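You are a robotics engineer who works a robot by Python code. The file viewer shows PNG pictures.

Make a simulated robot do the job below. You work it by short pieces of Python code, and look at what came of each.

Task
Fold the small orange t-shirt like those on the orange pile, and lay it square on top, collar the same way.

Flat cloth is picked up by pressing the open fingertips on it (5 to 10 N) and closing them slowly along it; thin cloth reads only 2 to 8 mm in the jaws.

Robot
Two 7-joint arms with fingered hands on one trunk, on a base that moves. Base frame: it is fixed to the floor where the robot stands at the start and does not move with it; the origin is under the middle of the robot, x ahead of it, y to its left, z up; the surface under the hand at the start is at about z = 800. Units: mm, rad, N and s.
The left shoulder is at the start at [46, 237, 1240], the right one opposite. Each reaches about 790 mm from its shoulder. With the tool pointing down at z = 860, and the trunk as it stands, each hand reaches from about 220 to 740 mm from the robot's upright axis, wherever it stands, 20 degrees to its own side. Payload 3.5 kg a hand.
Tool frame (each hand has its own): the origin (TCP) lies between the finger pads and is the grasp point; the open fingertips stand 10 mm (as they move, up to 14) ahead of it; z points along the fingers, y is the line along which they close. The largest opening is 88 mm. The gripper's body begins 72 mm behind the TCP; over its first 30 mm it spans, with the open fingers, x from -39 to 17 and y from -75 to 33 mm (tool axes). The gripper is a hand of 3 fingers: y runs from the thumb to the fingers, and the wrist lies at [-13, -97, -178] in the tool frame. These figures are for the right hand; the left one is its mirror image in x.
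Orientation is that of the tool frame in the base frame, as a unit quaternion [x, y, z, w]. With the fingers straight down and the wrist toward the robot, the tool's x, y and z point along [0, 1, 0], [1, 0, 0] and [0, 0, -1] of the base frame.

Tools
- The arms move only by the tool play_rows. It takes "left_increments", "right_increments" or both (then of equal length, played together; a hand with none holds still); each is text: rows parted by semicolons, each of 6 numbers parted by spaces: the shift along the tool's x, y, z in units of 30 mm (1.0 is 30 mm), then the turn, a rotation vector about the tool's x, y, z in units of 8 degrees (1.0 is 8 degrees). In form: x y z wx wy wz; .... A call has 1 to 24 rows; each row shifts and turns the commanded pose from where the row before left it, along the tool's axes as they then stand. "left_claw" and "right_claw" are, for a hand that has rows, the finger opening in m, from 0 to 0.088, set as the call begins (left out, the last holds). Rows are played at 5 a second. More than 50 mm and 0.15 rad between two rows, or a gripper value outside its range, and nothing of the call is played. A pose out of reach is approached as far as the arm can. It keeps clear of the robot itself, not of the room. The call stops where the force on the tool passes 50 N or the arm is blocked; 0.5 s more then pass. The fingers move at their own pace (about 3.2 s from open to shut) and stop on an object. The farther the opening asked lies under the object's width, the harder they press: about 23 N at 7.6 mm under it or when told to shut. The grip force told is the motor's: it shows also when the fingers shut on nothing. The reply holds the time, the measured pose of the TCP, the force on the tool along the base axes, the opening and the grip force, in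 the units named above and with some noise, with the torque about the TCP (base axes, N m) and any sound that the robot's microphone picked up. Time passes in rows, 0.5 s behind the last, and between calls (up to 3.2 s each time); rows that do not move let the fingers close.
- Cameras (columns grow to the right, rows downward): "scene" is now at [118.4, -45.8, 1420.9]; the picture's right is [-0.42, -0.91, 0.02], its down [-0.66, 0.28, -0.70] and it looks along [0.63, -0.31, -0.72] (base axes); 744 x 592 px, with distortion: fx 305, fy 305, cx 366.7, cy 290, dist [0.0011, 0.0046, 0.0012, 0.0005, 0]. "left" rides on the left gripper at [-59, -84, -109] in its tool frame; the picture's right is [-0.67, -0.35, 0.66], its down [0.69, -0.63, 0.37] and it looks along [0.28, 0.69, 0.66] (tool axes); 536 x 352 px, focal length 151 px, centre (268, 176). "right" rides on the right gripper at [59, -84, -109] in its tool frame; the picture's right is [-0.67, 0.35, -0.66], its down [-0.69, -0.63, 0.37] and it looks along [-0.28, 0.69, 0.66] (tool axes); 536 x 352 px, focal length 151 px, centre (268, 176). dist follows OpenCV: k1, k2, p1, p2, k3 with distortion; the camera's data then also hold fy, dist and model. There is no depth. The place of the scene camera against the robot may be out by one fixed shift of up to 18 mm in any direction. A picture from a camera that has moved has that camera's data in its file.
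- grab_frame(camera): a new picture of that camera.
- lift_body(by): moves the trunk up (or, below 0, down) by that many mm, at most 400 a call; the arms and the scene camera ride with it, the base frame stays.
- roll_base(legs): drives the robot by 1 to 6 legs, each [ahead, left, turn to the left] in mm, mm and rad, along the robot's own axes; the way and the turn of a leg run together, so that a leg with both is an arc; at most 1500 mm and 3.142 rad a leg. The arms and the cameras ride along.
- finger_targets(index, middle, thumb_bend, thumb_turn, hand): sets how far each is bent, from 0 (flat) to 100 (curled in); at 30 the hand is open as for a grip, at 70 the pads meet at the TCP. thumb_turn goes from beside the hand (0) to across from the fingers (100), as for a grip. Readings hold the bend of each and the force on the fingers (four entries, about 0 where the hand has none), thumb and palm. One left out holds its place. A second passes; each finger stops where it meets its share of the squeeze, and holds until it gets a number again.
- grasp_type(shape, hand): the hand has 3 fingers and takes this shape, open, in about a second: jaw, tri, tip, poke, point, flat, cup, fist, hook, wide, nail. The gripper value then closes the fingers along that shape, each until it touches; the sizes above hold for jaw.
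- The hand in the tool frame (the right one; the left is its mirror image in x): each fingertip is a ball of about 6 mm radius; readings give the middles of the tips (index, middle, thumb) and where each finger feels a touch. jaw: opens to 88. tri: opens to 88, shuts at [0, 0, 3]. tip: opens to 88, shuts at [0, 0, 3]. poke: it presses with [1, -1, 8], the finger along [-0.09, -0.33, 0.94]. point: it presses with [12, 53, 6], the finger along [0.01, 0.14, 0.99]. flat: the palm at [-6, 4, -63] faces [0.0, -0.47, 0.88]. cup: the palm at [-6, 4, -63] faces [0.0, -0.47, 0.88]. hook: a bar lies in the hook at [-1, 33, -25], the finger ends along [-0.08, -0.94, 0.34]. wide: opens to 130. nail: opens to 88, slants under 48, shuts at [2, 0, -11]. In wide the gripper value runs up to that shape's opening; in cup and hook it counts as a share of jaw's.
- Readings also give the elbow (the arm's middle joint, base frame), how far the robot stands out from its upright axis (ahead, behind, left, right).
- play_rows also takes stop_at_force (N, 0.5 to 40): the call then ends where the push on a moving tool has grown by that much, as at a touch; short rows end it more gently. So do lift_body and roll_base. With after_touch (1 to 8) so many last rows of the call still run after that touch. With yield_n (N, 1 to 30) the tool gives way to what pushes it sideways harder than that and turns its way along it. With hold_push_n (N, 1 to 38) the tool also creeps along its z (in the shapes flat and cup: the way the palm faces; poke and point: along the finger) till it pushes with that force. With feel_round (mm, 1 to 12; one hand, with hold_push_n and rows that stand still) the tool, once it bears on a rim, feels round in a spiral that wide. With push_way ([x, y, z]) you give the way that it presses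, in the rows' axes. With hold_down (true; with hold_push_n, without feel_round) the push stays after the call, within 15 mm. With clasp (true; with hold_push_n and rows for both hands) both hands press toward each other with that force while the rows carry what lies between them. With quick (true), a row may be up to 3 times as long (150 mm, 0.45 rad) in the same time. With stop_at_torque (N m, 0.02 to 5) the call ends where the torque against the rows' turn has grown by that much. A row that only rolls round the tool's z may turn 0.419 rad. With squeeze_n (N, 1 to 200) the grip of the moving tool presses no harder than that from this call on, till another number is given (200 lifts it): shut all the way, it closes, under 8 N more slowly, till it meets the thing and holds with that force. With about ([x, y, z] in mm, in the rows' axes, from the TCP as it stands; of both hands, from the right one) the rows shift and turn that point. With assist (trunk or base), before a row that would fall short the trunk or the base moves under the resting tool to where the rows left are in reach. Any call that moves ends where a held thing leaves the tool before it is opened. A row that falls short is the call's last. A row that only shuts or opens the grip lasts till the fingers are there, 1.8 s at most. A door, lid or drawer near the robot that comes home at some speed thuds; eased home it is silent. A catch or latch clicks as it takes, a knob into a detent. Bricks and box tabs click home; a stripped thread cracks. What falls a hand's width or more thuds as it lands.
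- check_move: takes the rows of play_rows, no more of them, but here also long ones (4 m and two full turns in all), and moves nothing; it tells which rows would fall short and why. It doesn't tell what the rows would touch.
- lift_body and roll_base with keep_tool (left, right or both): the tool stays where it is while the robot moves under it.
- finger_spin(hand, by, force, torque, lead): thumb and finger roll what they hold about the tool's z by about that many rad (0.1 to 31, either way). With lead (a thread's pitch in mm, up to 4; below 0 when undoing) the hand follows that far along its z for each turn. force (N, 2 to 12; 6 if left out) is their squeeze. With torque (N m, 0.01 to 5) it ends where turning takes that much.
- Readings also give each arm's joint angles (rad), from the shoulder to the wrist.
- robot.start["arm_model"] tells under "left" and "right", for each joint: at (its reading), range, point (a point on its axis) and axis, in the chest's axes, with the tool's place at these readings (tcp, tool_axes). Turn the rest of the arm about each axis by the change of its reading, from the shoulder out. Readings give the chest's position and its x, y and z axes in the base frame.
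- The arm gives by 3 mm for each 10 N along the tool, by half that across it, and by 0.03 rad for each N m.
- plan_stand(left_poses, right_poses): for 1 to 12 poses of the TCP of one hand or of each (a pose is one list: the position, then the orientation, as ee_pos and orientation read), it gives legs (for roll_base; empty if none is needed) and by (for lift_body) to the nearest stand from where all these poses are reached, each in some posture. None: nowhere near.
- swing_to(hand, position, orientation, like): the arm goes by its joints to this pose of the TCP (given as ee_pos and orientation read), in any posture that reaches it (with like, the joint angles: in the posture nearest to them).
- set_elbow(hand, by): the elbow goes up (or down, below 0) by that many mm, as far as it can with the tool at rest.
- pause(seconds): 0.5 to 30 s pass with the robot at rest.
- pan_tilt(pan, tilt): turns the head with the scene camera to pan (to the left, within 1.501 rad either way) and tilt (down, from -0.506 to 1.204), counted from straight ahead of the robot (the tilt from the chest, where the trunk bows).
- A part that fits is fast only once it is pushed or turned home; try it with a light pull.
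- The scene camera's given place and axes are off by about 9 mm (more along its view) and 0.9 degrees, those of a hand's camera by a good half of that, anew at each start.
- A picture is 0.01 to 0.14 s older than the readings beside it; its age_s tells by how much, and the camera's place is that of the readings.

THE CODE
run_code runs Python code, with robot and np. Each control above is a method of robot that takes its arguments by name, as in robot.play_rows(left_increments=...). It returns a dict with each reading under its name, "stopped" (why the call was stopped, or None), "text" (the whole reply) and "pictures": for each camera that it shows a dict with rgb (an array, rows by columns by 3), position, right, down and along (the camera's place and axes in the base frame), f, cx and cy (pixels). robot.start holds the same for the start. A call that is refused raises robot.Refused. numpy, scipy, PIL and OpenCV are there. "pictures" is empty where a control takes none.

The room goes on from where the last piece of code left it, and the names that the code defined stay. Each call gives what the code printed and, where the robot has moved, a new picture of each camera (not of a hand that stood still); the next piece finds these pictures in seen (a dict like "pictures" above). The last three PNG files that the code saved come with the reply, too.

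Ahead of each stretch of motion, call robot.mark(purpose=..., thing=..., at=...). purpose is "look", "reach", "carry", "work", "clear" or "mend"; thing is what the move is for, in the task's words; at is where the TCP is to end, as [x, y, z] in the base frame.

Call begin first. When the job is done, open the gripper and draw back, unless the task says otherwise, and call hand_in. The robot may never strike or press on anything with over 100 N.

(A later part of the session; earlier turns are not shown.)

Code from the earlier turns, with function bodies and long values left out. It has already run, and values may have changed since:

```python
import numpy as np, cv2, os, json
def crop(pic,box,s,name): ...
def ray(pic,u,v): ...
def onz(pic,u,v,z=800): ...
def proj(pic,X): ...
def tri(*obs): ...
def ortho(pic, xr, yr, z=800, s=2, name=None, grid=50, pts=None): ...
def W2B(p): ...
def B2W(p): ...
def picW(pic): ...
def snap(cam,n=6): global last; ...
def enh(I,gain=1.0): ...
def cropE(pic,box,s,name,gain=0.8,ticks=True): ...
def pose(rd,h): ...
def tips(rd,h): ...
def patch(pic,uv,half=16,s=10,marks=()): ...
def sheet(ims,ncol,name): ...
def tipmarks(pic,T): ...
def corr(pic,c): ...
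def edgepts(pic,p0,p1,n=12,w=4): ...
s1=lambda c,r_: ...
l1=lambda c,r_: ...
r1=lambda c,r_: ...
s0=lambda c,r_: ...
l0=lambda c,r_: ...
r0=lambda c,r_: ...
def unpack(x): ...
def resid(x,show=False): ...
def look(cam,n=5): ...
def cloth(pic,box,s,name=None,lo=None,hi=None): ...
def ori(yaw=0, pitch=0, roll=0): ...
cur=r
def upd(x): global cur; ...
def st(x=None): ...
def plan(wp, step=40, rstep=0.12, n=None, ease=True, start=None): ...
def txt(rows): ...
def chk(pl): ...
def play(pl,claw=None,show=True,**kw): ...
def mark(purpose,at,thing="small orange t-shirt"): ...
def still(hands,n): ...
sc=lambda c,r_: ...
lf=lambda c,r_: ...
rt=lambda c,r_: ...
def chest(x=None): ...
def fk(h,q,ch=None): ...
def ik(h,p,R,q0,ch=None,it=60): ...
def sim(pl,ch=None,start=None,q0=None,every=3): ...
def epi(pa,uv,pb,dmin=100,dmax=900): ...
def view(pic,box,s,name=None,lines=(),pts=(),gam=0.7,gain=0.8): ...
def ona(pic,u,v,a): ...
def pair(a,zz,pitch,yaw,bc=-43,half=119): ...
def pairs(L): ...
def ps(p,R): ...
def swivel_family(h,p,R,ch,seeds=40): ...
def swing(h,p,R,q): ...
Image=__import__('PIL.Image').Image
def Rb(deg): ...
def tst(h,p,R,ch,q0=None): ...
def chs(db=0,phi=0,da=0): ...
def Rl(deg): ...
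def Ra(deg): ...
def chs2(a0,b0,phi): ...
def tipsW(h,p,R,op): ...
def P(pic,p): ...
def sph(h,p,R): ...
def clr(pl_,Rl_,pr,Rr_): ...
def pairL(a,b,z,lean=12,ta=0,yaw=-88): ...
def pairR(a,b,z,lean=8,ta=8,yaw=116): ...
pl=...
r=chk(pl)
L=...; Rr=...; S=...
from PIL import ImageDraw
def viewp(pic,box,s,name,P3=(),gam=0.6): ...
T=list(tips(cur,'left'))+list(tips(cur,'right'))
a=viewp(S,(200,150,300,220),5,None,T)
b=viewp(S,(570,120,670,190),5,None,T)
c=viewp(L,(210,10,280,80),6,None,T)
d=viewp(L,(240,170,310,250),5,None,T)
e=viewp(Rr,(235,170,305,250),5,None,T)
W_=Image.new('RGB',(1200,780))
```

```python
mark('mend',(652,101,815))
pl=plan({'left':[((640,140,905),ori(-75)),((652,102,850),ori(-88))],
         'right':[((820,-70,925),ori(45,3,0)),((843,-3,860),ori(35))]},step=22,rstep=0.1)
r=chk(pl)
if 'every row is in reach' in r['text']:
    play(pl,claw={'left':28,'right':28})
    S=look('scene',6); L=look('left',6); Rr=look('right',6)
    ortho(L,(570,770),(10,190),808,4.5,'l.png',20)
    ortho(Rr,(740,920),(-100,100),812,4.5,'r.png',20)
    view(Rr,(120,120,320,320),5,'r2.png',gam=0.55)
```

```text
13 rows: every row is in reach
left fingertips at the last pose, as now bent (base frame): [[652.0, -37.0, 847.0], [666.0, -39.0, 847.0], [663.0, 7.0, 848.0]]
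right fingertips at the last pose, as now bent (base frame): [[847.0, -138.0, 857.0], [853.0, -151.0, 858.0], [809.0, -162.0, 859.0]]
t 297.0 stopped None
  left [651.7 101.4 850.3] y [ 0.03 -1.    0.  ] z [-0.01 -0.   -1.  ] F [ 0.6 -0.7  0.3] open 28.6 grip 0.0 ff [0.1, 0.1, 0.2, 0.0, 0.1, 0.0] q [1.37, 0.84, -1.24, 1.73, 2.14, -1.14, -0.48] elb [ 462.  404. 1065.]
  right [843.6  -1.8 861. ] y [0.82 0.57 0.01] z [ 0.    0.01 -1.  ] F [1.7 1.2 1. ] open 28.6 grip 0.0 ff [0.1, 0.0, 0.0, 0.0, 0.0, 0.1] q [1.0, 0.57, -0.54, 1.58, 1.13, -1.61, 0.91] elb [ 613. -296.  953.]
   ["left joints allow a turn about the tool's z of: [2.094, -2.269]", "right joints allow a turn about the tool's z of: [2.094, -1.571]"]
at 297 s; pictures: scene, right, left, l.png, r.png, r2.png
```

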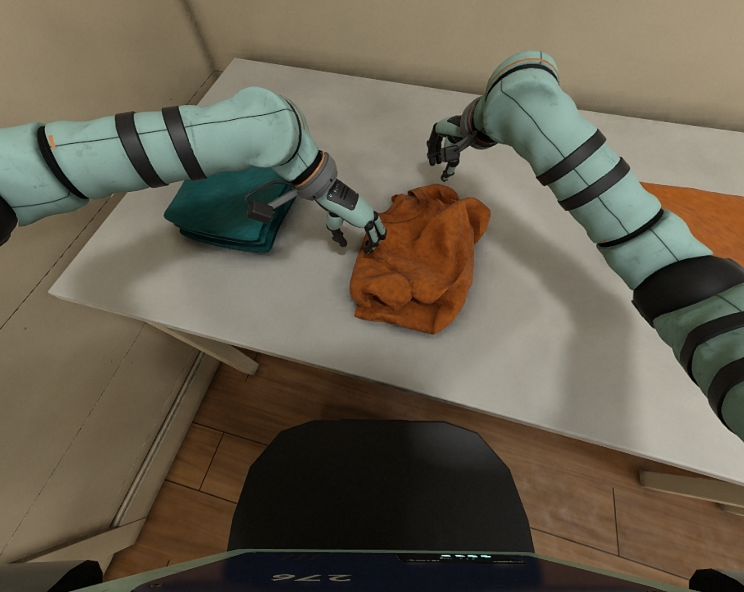

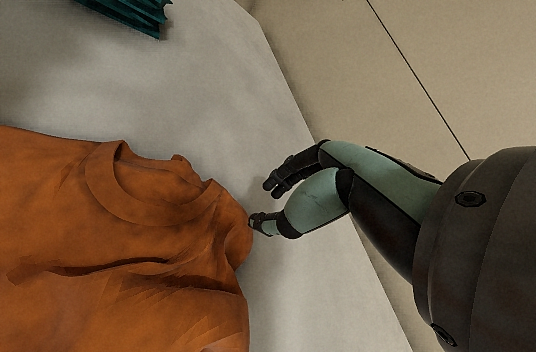

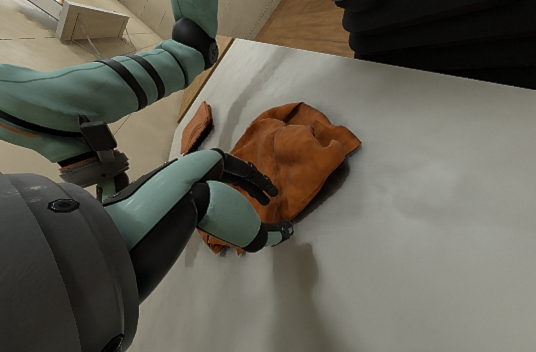

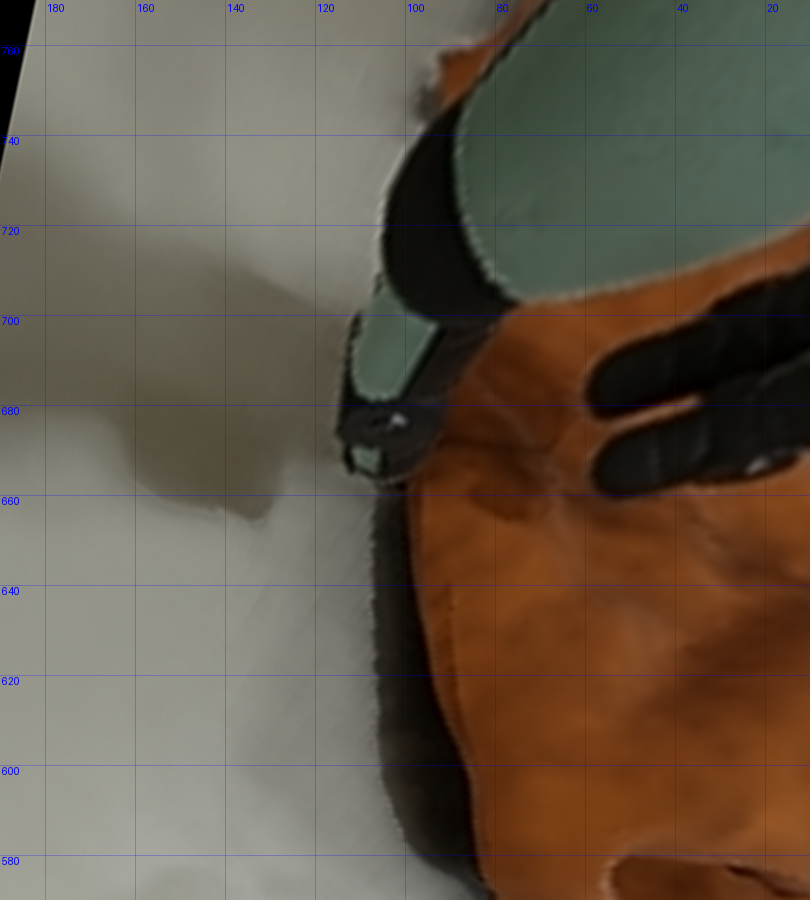

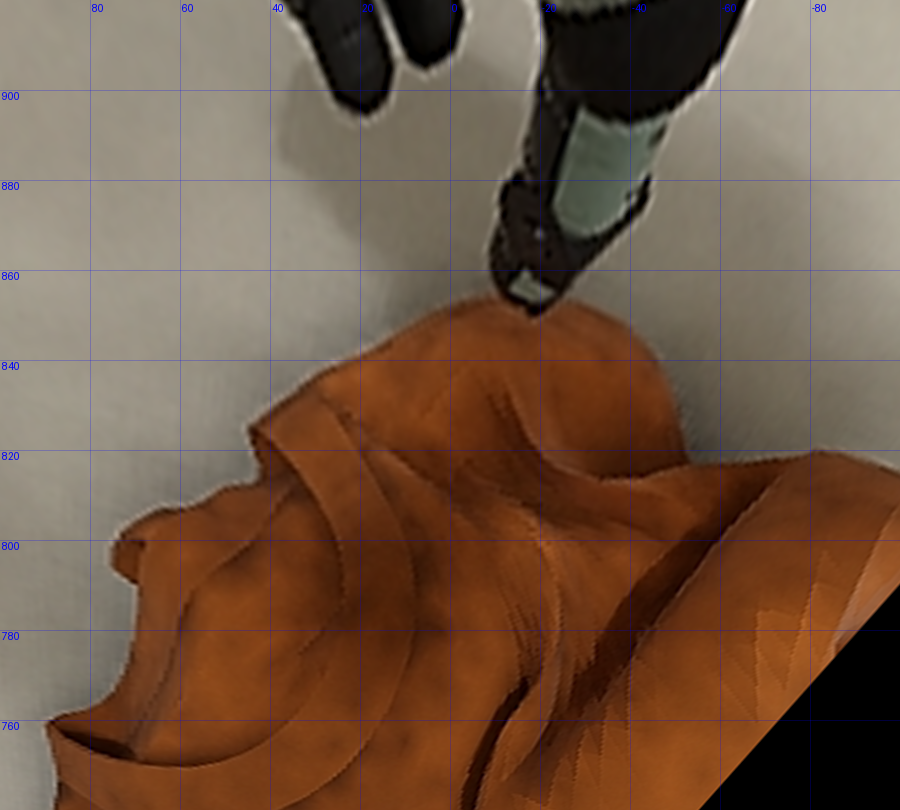

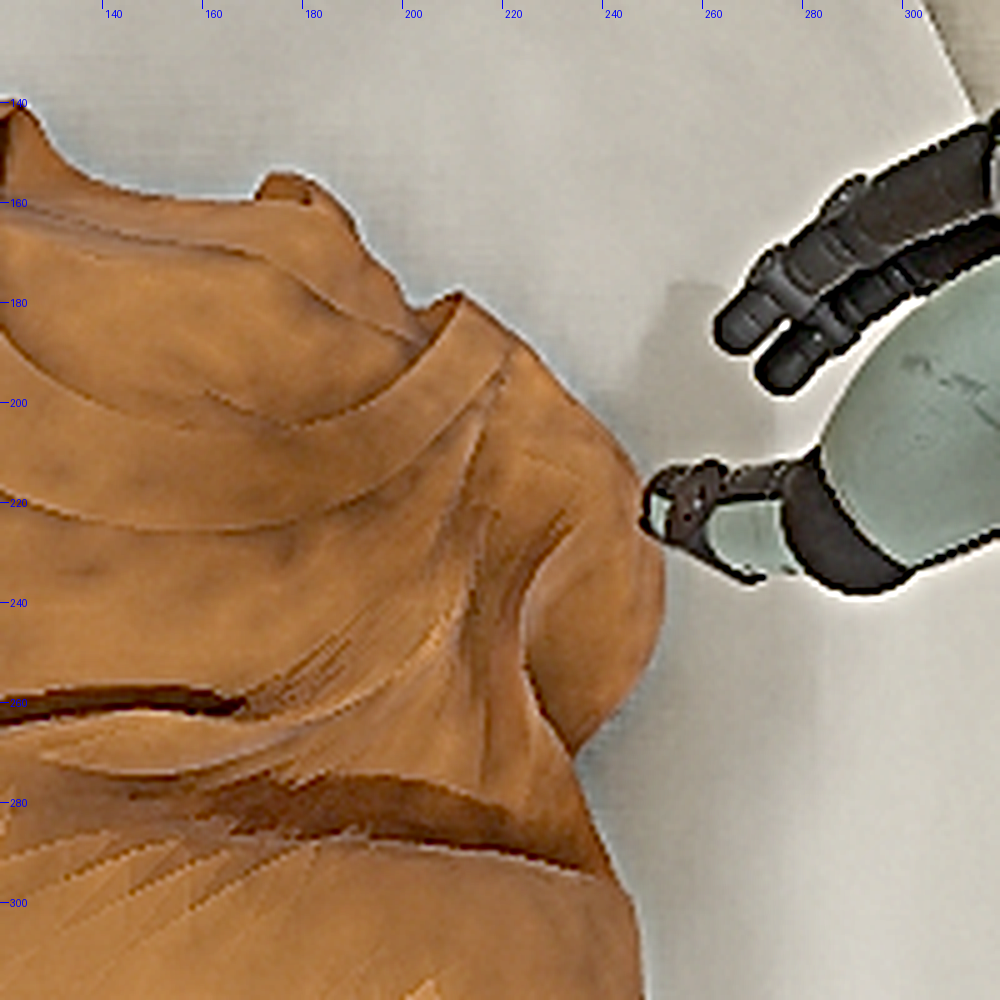

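```python
pl=plan({'left':[((654,100,830),ori(-88)),((654,100,818),ori(-88))],
         'right':[((847,-4,838),ori(27)),((848,-4,820),ori(25))]},step=9)
play(pl,show=False)
play(still(['left','right'],8),hold_push_n=6,show=False)
play(still(['left','right'],9),claw={'left':0,'right':0},hold_push_n=6)
pl=plan({'left':[((652,98,840),ori(-88)),((648,92,875),ori(-86))],
         'right':[((847,-2,842),ori(28)),((846,8,880),ori(36))]},step=11)
play(pl)
S=look('scene',4); L=look('left',4); Rr=look('right',4)
view(L,(200,100,400,300),4.5,'l.png',gam=0.55)
view(Rr,(120,110,340,330),4.5,'r.png',gam=0.55)
view(S,(325,150,505,350),5,'s.png',gam=0.55)
```

```text
t 304.4 stopped None
  left [653.7 100.8 810.9] y [ 0.04 -1.    0.  ] z [ 0. -0. -1.] F [-1.2 -0.7  5.7] open 0.0 grip 16.0 ff [0.0, 0.0, 0.1, 0.1, 0.1, 0.0] q [1.3, 0.8, -1.25, 1.67, 2.07, -1.1, -0.54] elb [ 460.  398. 1040.]
  right [847.4  -4.7 812.6] y [ 0.91  0.43 -0.01] z [-0.01 -0.   -1.  ] F [ 1.6 -0.3  5.8] open 0.0 grip 23.4 ff [0.1, 0.0, 0.1, 0.0, 0.0, 0.0] q [0.95, 0.51, -0.58, 1.51, 0.95, -1.56, 1.05] elb [ 601. -287.  933.]
   ["left joints allow a turn about the tool's z of: [2.094, -2.269]", "right joints allow a turn about the tool's z of: [1.745, -1.571]"]
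t 306.6 stopped None
  left [648.4  91.3 872.1] y [ 0.07 -1.   -0.  ] z [ 0.  0. -1.] F [-0.8 -1.4  0. ] open 0.0 grip 15.6 ff [0.1, 0.0, 0.1, 0.1, 0.0, 0.0] q [1.41, 0.86, -1.23, 1.79, 2.11, -1.13, -0.36] elb [ 464.  405. 1077.]
  right [846.2   8.4 878.5] y [0.81 0.59 0.  ] z [ 0.01 -0.   -1.  ] F [1.1 0.2 1.3] open 0.0 grip 22.8 ff [0.0, 0.1, 0.1, 0.1, 0.0, 0.1] q [1.05, 0.55, -0.54, 1.56, 1.17, -1.65, 0.91] elb [ 620. -286.  963.]
   ["left joints allow a turn about the tool's z of: [1.396, -2.269]", "right joints allow a turn about the tool's z of: [2.094, -1.571]"]
at 307 s; pictures: scene, right, left, l.png, r.png, s.png
```

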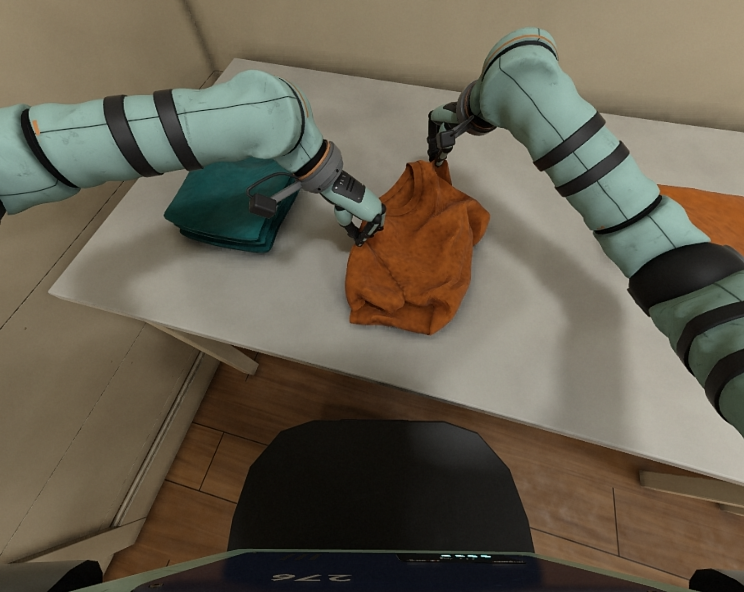

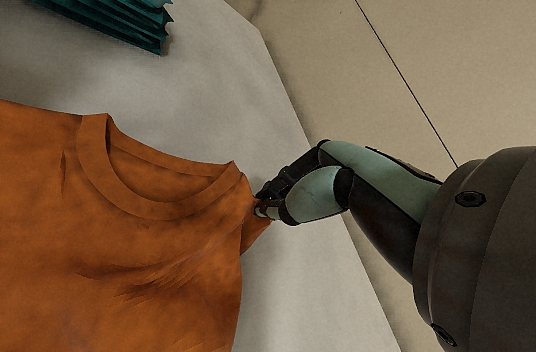

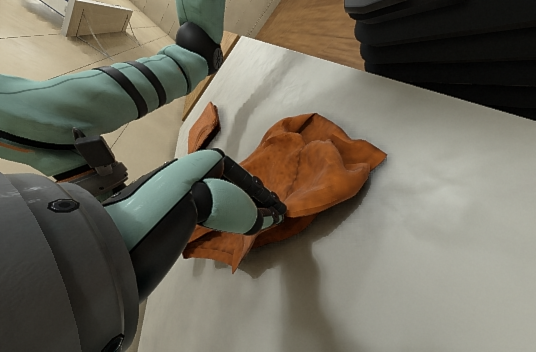

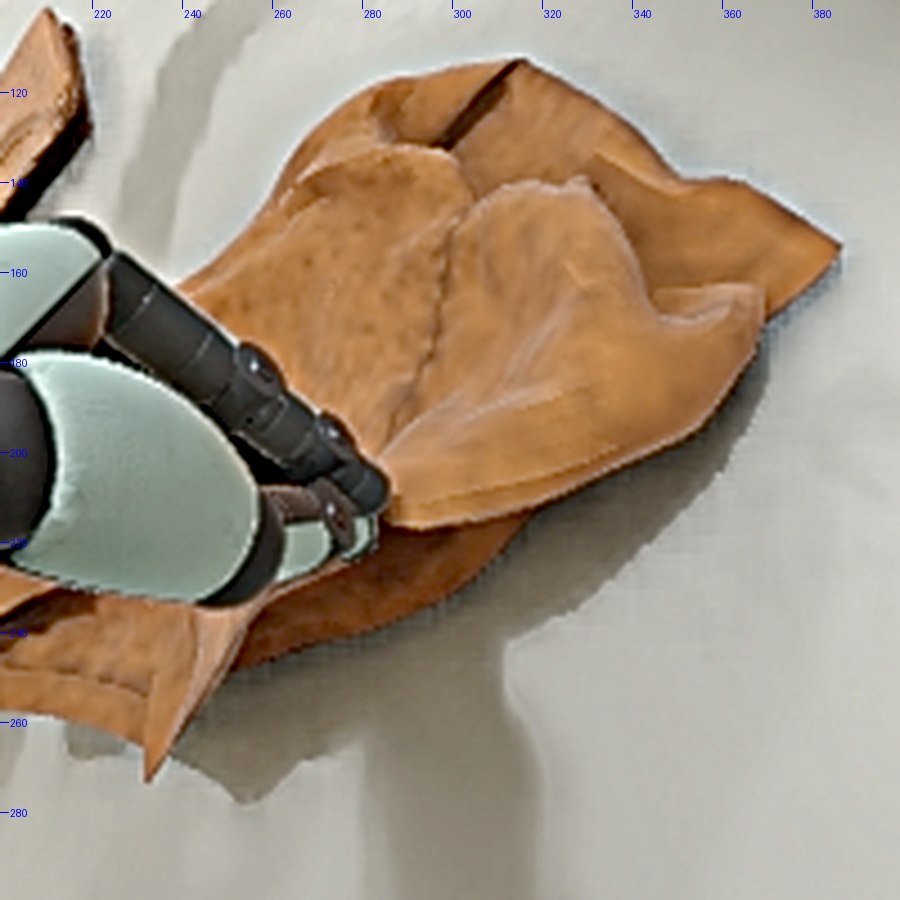

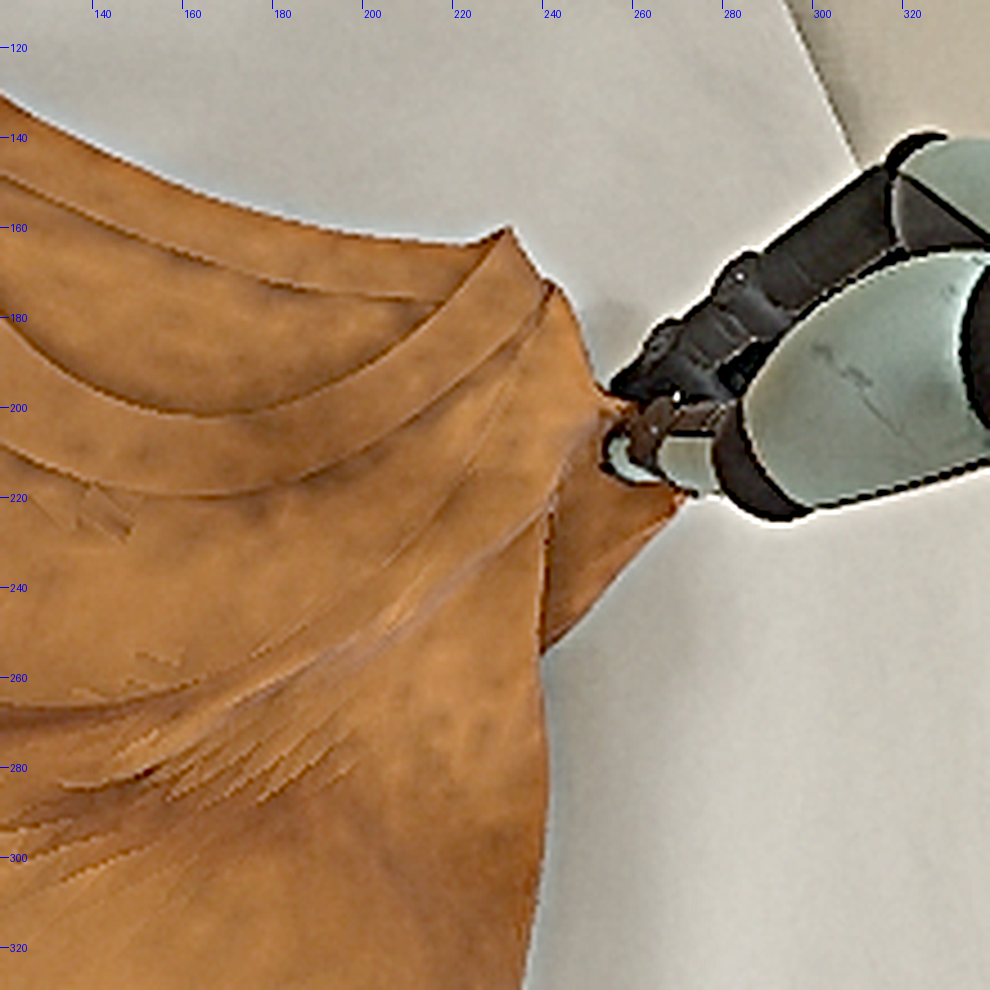

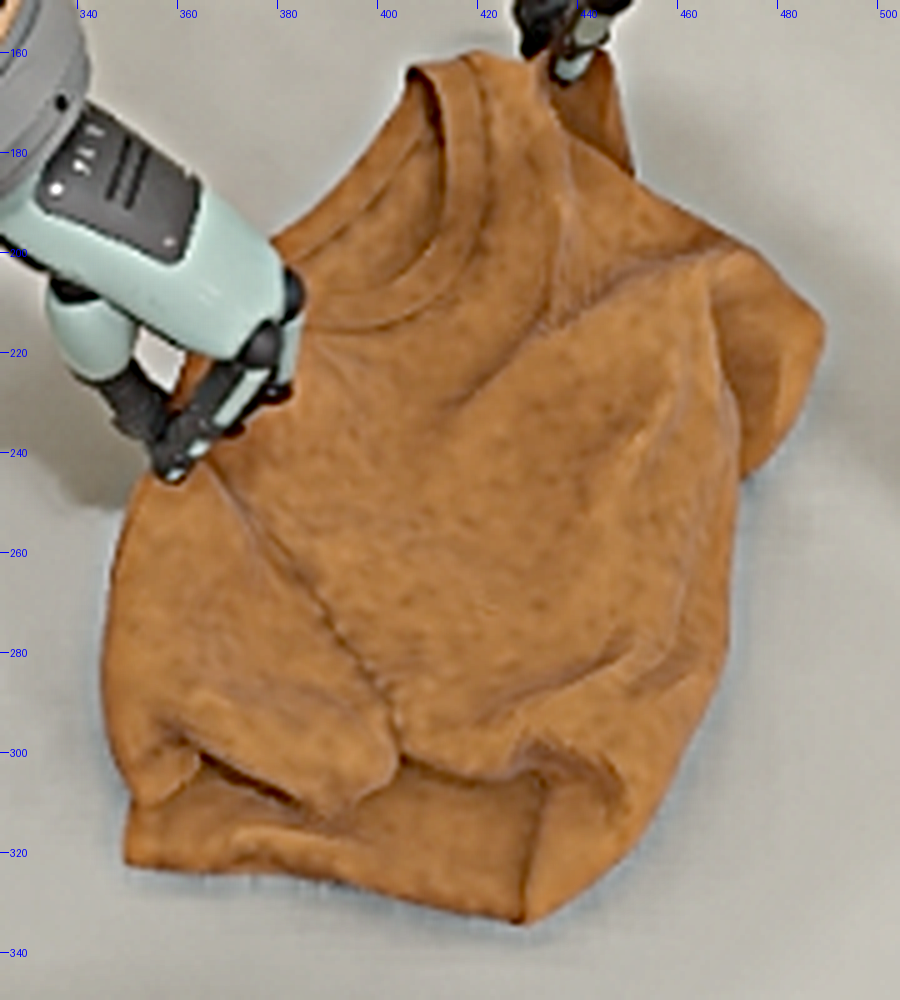

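```python
def pth(hl,hr):
    return {'left':[pairL(*x) for x in hl],'right':[pairR(*x) for x in hr]}
up_=pth([(625,60,980,5,-5,-86),(595,50,1100,10,-15,-86),(582,90,1200,15,-25,-86),(580,170,1262,18,-30,-86)],
        [(835,30,985,5,8,50),(812,45,1105,12,22,62),(800,90,1205,18,35,70),(798,170,1268,20,42,72)])
pl=plan(up_,step=25,rstep=0.08)
r=chk(pl)
print(sim(pl,every=4))
```

```text
20 rows: every row is in reach
left fingertips at the last pose, as now bent (base frame): [[597.0, 65.0, 1257.0], [613.0, 63.0, 1262.0], [606.0, 67.0, 1259.0]]
right fingertips at the last pose, as now bent (base frame): [[814.0, 32.0, 1267.0], [824.0, 22.0, 1265.0], [813.0, 22.0, 1260.0]]
left 0 [646.  87. 883.] q [ 1.43  0.86 -1.23  1.8   2.11 -1.12 -0.34] margin 0.71 elb [ 467.  406. 1080.] wr [ 650.  185. 1061.] 
left 4 [627.  61. 972.] q [ 1.55  0.93 -1.14  1.96  2.15 -1.1  -0.2 ] margin 0.55 elb [ 463.  414. 1124.] wr [ 618.  173. 1142.] 
left 8 [ 603.   51. 1065.] q [ 1.63  1.04 -1.    2.07  2.27 -1.05 -0.14] margin 0.44 elb [ 444.  429. 1160.] wr [ 582.  183. 1217.] 
left 12 [ 586.   64. 1155.] q [ 1.67  1.16 -0.83  2.08  2.44 -1.04 -0.16] margin 0.42 elb [ 415.  447. 1183.] wr [ 553.  216. 1286.] 
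left 16 [ 581.  117. 1229.] q [ 1.62  1.29 -0.64  1.98  2.69 -1.13 -0.27] margin 0.17 elb [ 376.  468. 1189.] wr [ 537.  282. 1338.] 
left 19 [ 580.  170. 1262.] q [ 1.52  1.35 -0.47  1.86  2.84 -1.29 -0.31] margin 0.03 elb [ 356.  479. 1180.] wr [ 531.  340. 1361.] 
right 0 [845.  11. 889.] q [ 1.06  0.56 -0.53  1.56  1.18 -1.64  0.88] margin 0.95 elb [ 624. -284.  966.] wr [ 773.  -60. 1065.] 
right 4 [836.  29. 978.] q [ 1.14  0.6  -0.44  1.64  1.37 -1.63  0.74] margin 0.88 elb [ 638. -287.  995.] wr [ 768.  -74. 1138.] 
right 8 [ 818.   39. 1070.] q [ 1.2   0.63 -0.33  1.73  1.47 -1.59  0.65] margin 0.78 elb [ 646. -291. 1017.] wr [ 747.  -96. 1203.] 
right 12 [ 804.   64. 1160.] q [ 1.31  0.6  -0.25  1.74  1.47 -1.51  0.58] margin 0.77 elb [ 656. -271. 1043.] wr [ 730.  -97. 1259.] 
right 16 [ 799.  118. 1234.] q [ 1.46  0.48 -0.24  1.62  1.35 -1.39  0.53] margin 0.88 elb [ 662. -220. 1075.] wr [ 723.  -57. 1303.] 
right 19 [ 798.  170. 1268.] q [ 1.58  0.37 -0.26  1.47  1.22 -1.29  0.49] margin 0.77 elb [ 657. -177. 1099.] wr [ 720.   -9. 1323.] 
{'left': array([ 1.5207994 ,  1.3464232 , -0.4746725 ,  1.85892436,  2.83702692, -1.28762264, -0.30765566]), 'right': array([ 1.57970482,  0.36974896, -0.26237203,  1.46898953,  1.22217301, -1.2868577 ,  0.49267056])}
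at 307 s; pictures: scene
```

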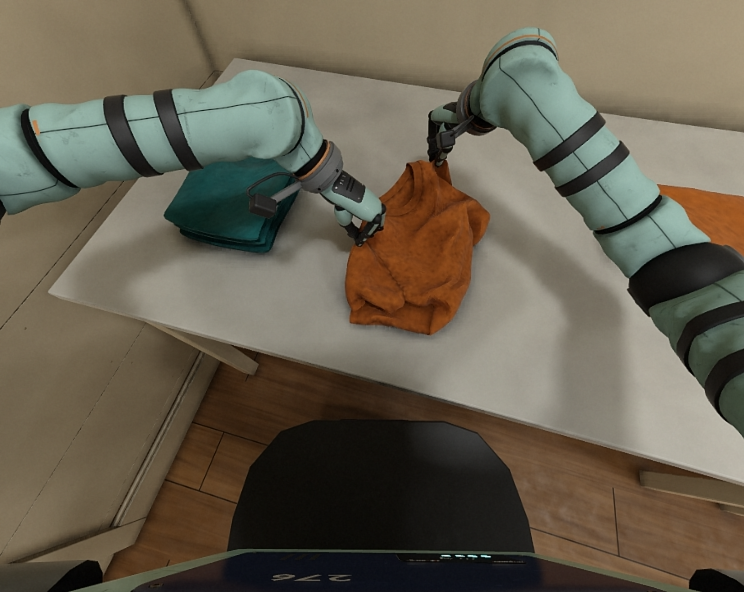

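```python
up_=pth([(625,60,980,5,-3,-82),(595,50,1100,12,-8,-77),(582,90,1200,18,-12,-73),(580,170,1262,22,-15,-70)],
        [(835,30,985,5,8,50),(812,45,1105,10,20,62),(800,90,1205,14,30,70),(798,170,1268,16,36,72)])
pl=plan(up_,step=22,rstep=0.08)
r=chk(pl)
if 'every row is in reach' in r['text']:
    play(pl)
    S=look('scene',4); L=look('left',4); Rr=look('right',4)
    view(S,(230,0,480,330),3,'s.png',gam=0.55)
```

```text
22 rows: every row is in reach
left fingertips at the last pose, as now bent (base frame): [[597.0, 65.0, 1258.0], [613.0, 66.0, 1262.0], [605.0, 69.0, 1259.0]]
right fingertips at the last pose, as now bent (base frame): [[814.0, 32.0, 1266.0], [825.0, 22.0, 1265.0], [813.0, 22.0, 1260.0]]
t 312.3 stopped None
  left [ 581.3  169.7 1261.5] y [ 0.32 -0.88  0.36] z [ 0.37 -0.24 -0.9 ] F [ 1.4 -0.4 -2. ] open 0.0 grip 16.2 ff [0.0, 0.0, 0.0, 0.0, 0.1, 0.0] q [1.84, 1.48, -0.75, 1.95, 2.64, -1.24, -0.03] elb [ 325.  472. 1233.]
  right [ 798.5  169.3 1267.9] y [0.3  0.72 0.63] z [ 0.28  0.57 -0.78] F [0.4 2.5 1.3] open 0.0 grip 23.2 ff [0.0, 0.1, 0.1, 0.1, 0.0, 0.1] q [1.67, 0.4, -0.29, 1.36, 1.38, -1.39, 0.48] elb [ 657. -177. 1127.]
   ["left joints allow a turn about the tool's z of: [0.524, -2.443]", "right joints allow a turn about the tool's z of: [1.92, -1.047]"]
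at 315 s; pictures: scene, right, left, s.png
```

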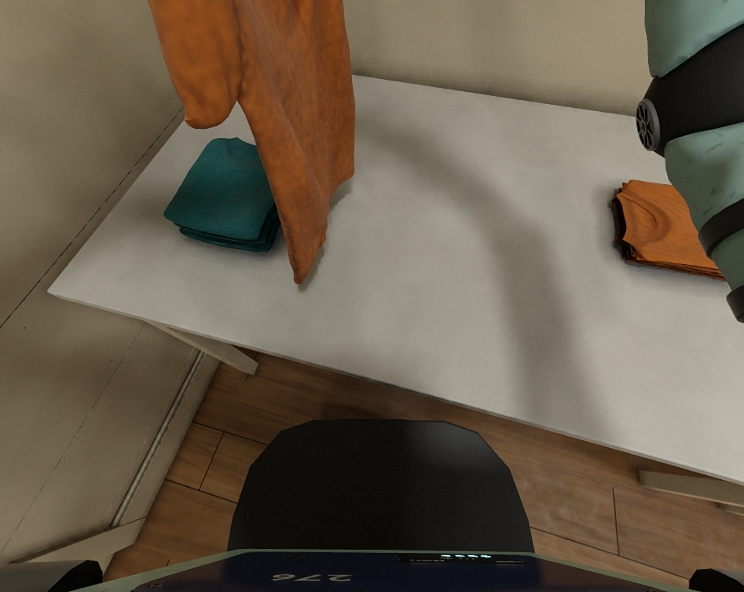

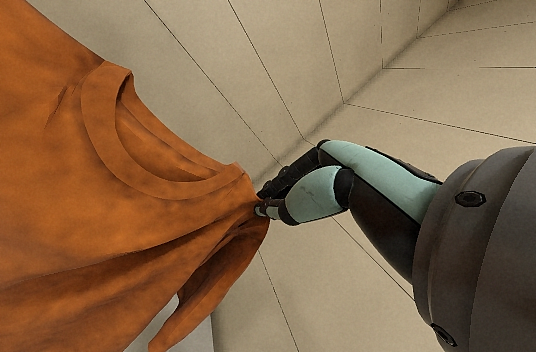

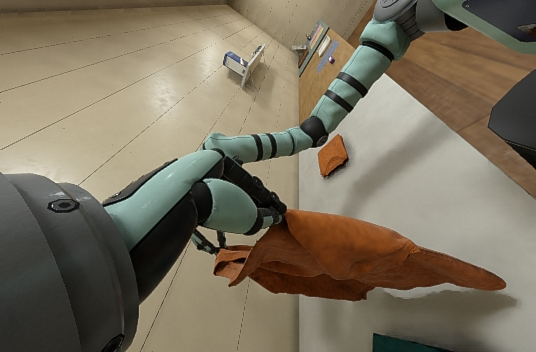

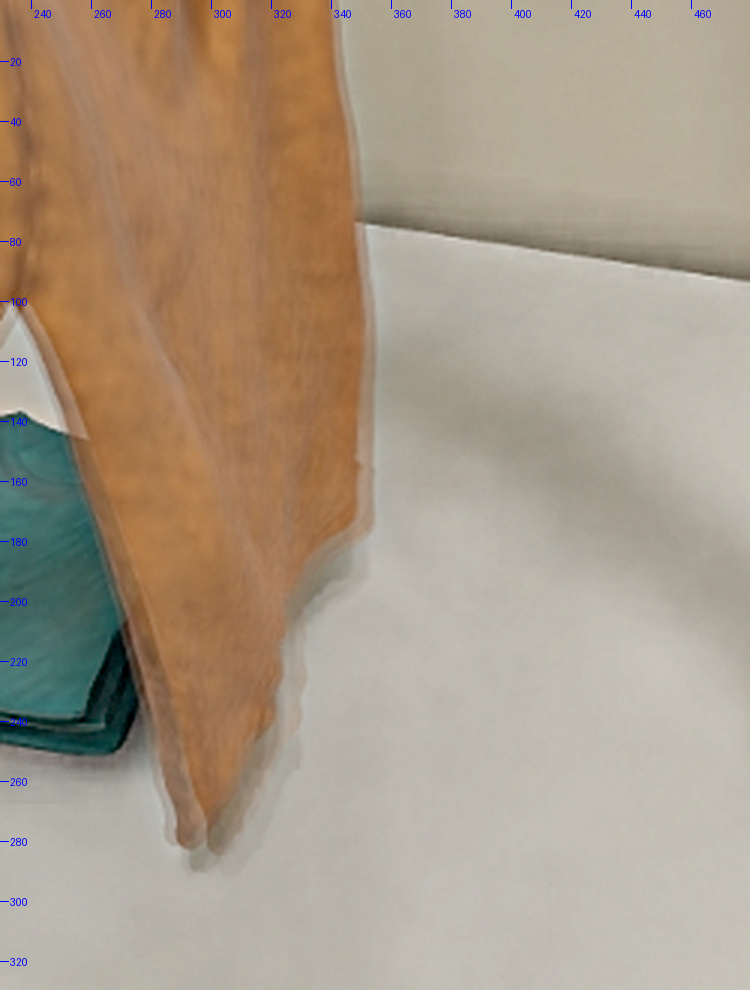

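```python
S=look('scene',3); L=look('left',3); Rr=look('right',3)
view(S,(140,0,400,310),3,'s.png',gam=0.55)
view(L,(200,180,520,340),3.5,'l.png',gam=0.55)
print(tri((S,298,283),(L,506,285)))
print(onz(S,352,175,835),onz(S,352,175,820))
```

```text
(array([558.8, 168.6, 847.6]), [2.2, 2.2])
[803.73090128 155.5252264  835.        ] [818.54654138 160.59035733 820.        ]
at 316 s; pictures: s.png, l.png
```

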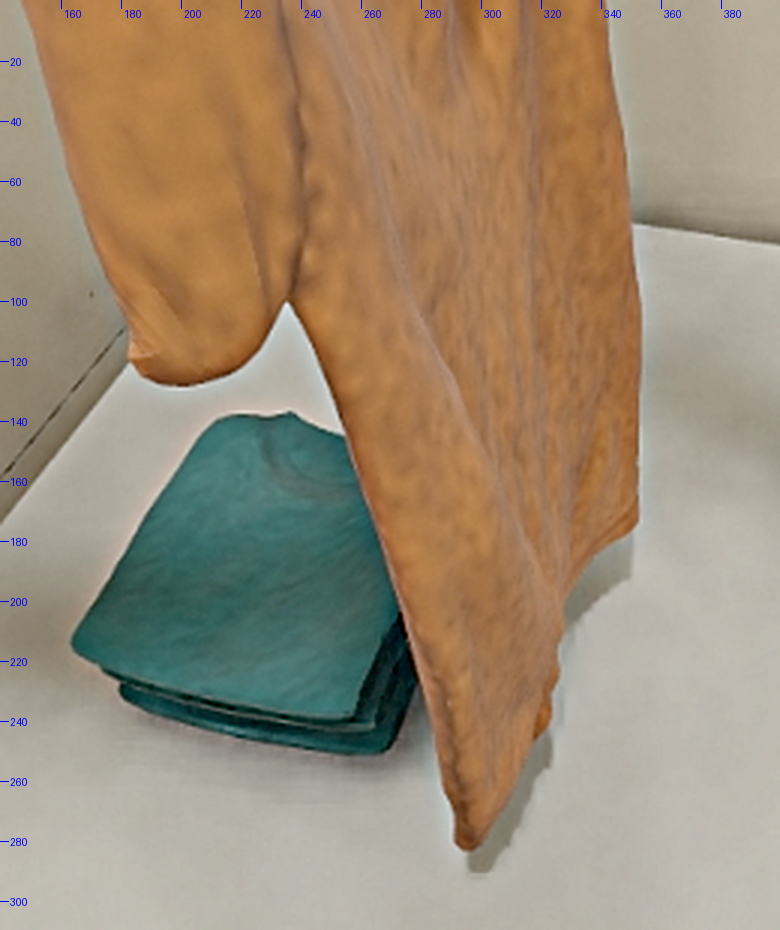

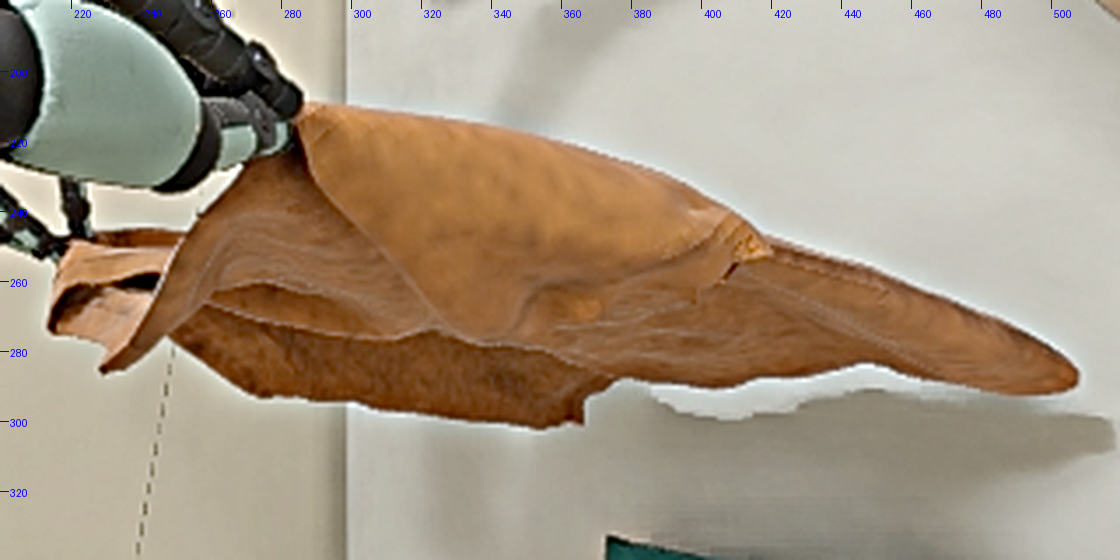

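```python
mark('mend',(690,-250,835))
hl=[(580,178,1240,21,-15,-70),(580,150,1208,20,-13,-70),(580,92,1168,17,-10,-72),(580,-5,1085,13,-6,-74),(580,-105,990,9,-2,-76),(580,-195,900,6,2,-78),(580,-252,836,4,4,-80)]
hr=[(799,178,1246,16,35,72),(799,150,1214,15,33,72),(799,92,1174,13,30,73),(799,-5,1090,10,25,74),(799,-105,995,6,20,75),(799,-195,904,3,16,76),(799,-258,840,0,14,77)]
pl=plan(pth(hl,hr),step=27,rstep=0.08)
print({h:len(v) for h,v in pl.items()})
r=chk(pl)
if 'every row is in reach' in r['text']:
    play(pl)
    S=look('scene',4); L=look('left',4); Rr=look('right',4)
```

```text
{'left': 24, 'right': 24}
24 rows: every row is in reach
left fingertips at the last pose, as now bent (base frame): [[523.0, -349.0, 835.0], [539.0, -351.0, 836.0], [532.0, -347.0, 836.0]]
right fingertips at the last pose, as now bent (base frame): [[735.0, -390.0, 837.0], [748.0, -398.0, 836.0], [737.0, -402.0, 835.0]]
t 321.5 stopped None
  left [ 582.4 -253.3  837.6] y [ 0.18 -0.98 -0.06] z [ 0.07  0.07 -1.  ] F [-0.1 -2.5 -0.7] open 0.0 grip 15.8 ff [0.0, 0.1, 0.0, 0.0, 0.1, 0.0] q [1.78, -0.12, -1.5, 1.34, 1.52, -0.91, 0.5] elb [ 531.  112. 1089.]
  right [ 798.  -258.8  839.9] y [0.22 0.95 0.23] z [-0.    0.24 -0.97] F [1.4 2.6 1.5] open 0.0 grip 23.2 ff [0.0, 0.0, 0.0, 0.1, 0.1, 0.1] q [0.47, 0.84, 0.14, 1.5, 2.14, -1.77, -0.45] elb [ 511. -441.  925.]
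   ["left joints allow a turn about the tool's z of: [0.349, 0.0]", "right joints allow a turn about the tool's z of: [2.269, -1.222]"]
at 322 s; pictures: scene, right, left
```

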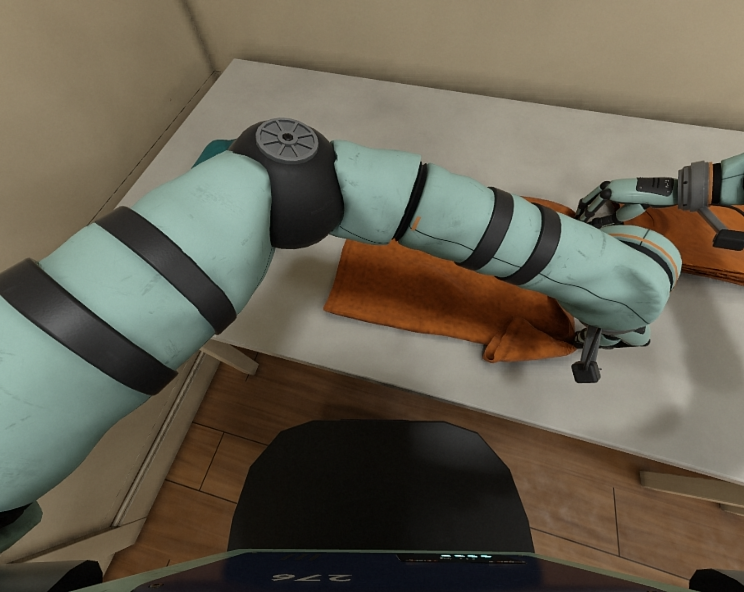

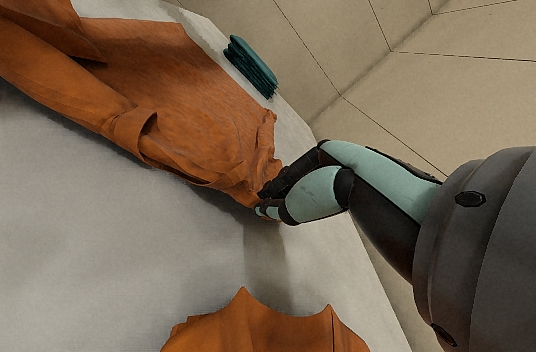

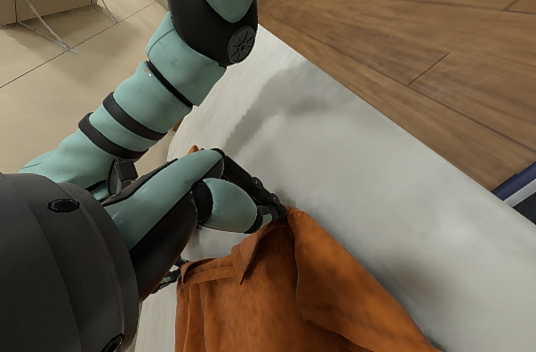

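```python
mark('clear',(620,200,980))
pl=plan(pth([(582,-255,830,4,6,-80)],[(799,-260,833,0,15,77)]),n=5)
play(pl,claw={'left':30,'right':30},show=False)
pl=plan(pth([(582,-257,875,4,4,-80),(595,-120,950,4,0,-68),(625,215,985,0,0,-35)],
            [(799,-262,880,0,13,77),(790,-275,940,0,8,60),(760,-300,975,0,0,30)]),step=34,rstep=0.1)
r=chk(pl)
if 'every row is in reach' in r['text']:
    play(pl)
    S=look('scene',8); L=look('left',6); Rr=look('right',6)
    view(S,(300,140,640,390),3.2,'s.png',gam=0.55)
    ortho(S,(450,950),(-350,250),808,1.8,'o.png',50)
```

```text
17 rows: every row is in reach
left fingertips at the last pose, as now bent (base frame): [[664.0, 83.0, 984.0], [675.0, 93.0, 984.0], [637.0, 116.0, 984.0]]
right fingertips at the last pose, as now bent (base frame): [[712.0, -418.0, 972.0], [717.0, -431.0, 972.0], [674.0, -437.0, 973.0]]
t 327.3 stopped None
  left [624.6 215.7 987.5] y [ 0.82 -0.57 -0.  ] z [-0.  0. -1.] F [-0.  -1.5  0.6] open 29.9 grip 0.1 ff [0.0, 0.1, 0.0, 0.0, 0.1, 0.0] q [1.73, 1.44, -1.4, 2.2, 1.84, -0.96, 0.59] elb [ 342.  477. 1200.]
  right [ 759.3 -299.4  974.8] y [0.87 0.5  0.01] z [ 0.01 -0.   -1.  ] F [1.5 0.2 0.9] open 30.9 grip 0.1 ff [0.0, 0.0, 0.0, 0.0, 0.0, 0.0] q [0.27, 1.33, 0.26, 2.08, 1.81, -1.62, 0.74] elb [ 475. -528. 1042.]
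   ["left joints allow a turn about the tool's z of: [1.396, -2.443]", "right joints allow a turn about the tool's z of: [1.396, -1.396]"]
at 327 s; pictures: scene, right, left, s.png, o.png
```

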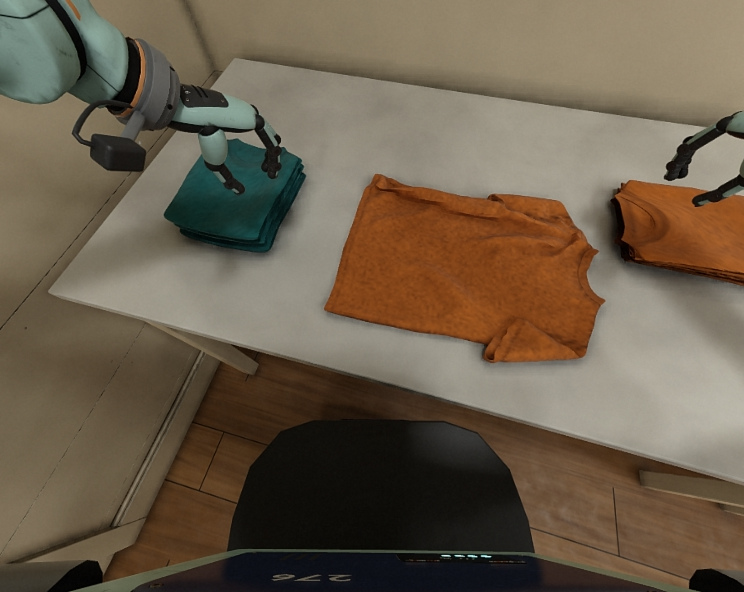

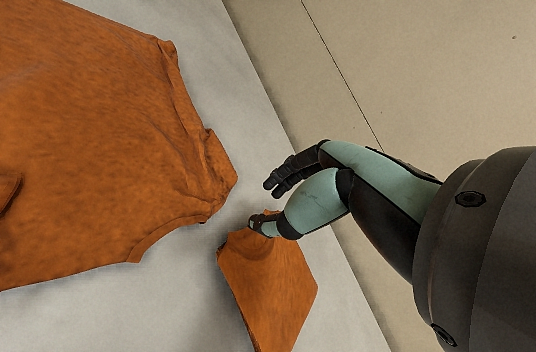

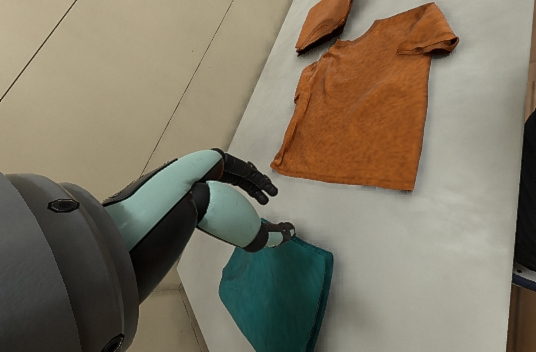

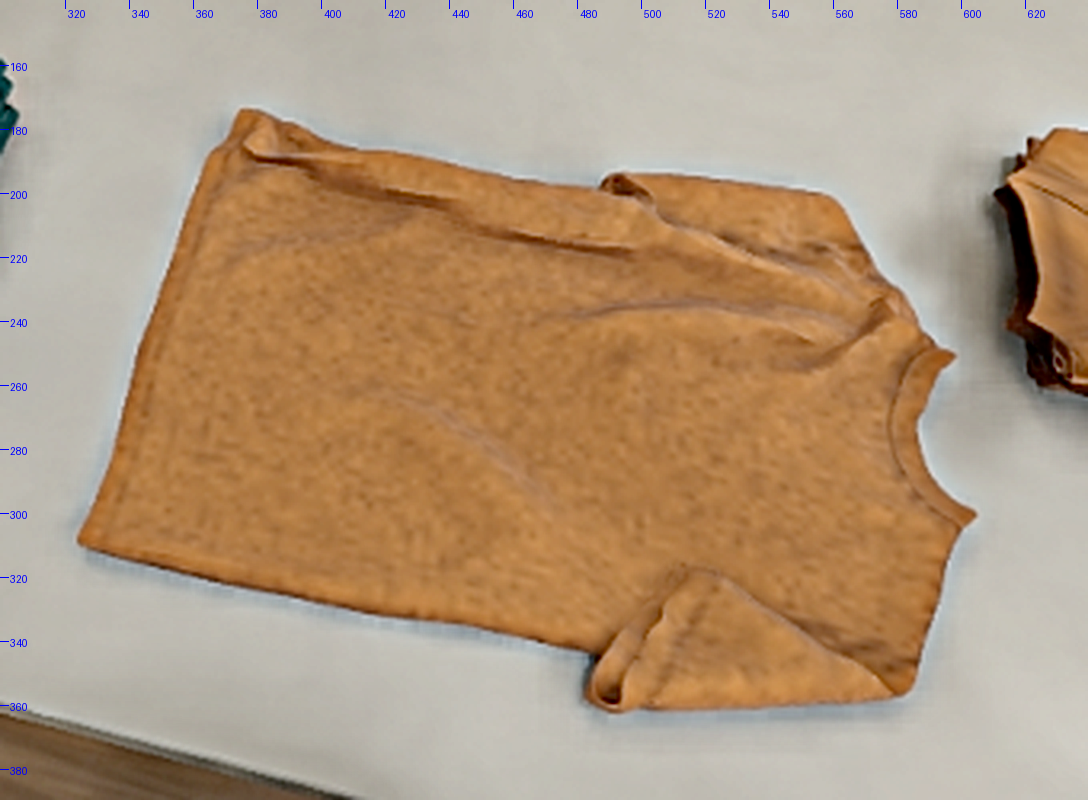

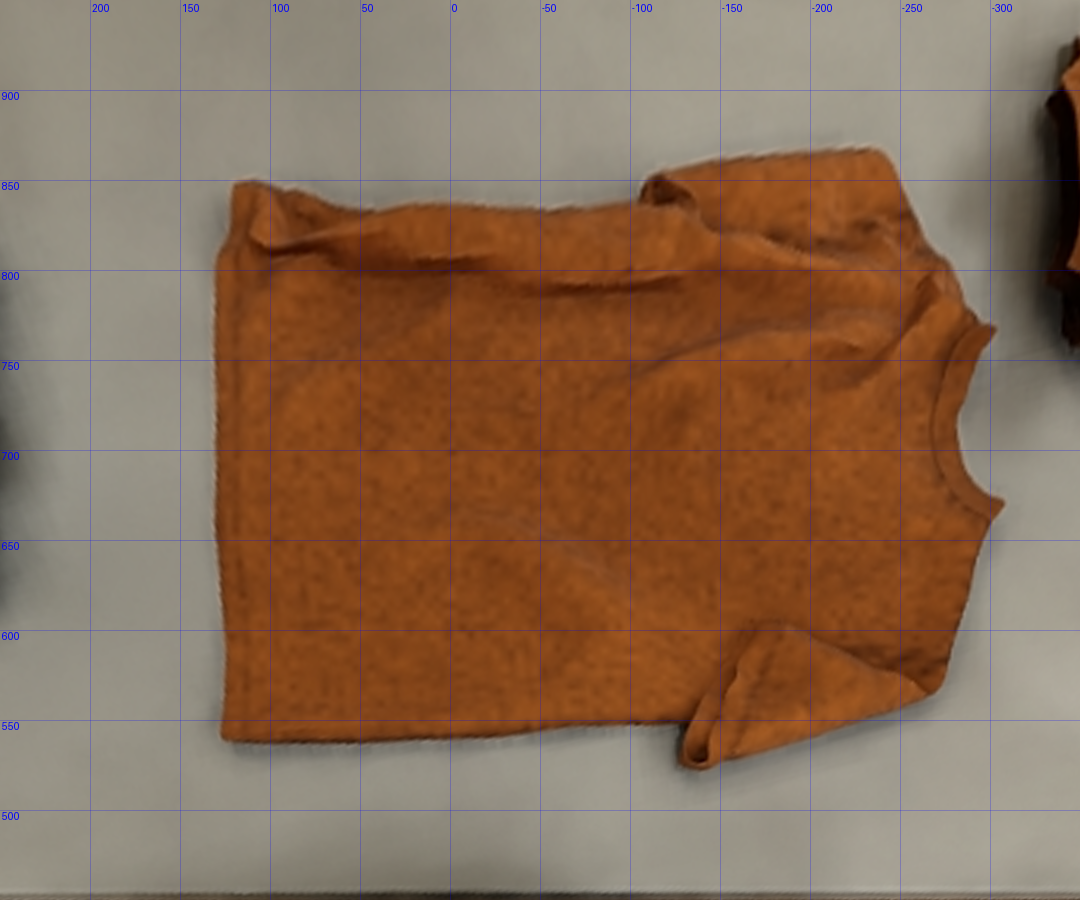

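```python
view(S,(350,160,610,270),4.5,'s.png',gam=0.55)
view(Rr,(110,20,260,240),4.5,'r.png',gam=0.55)
view(L,(255,20,375,190),6,'l.png',gam=0.55)
```

```text
at 327 s; pictures: s.png, r.png, l.png
```

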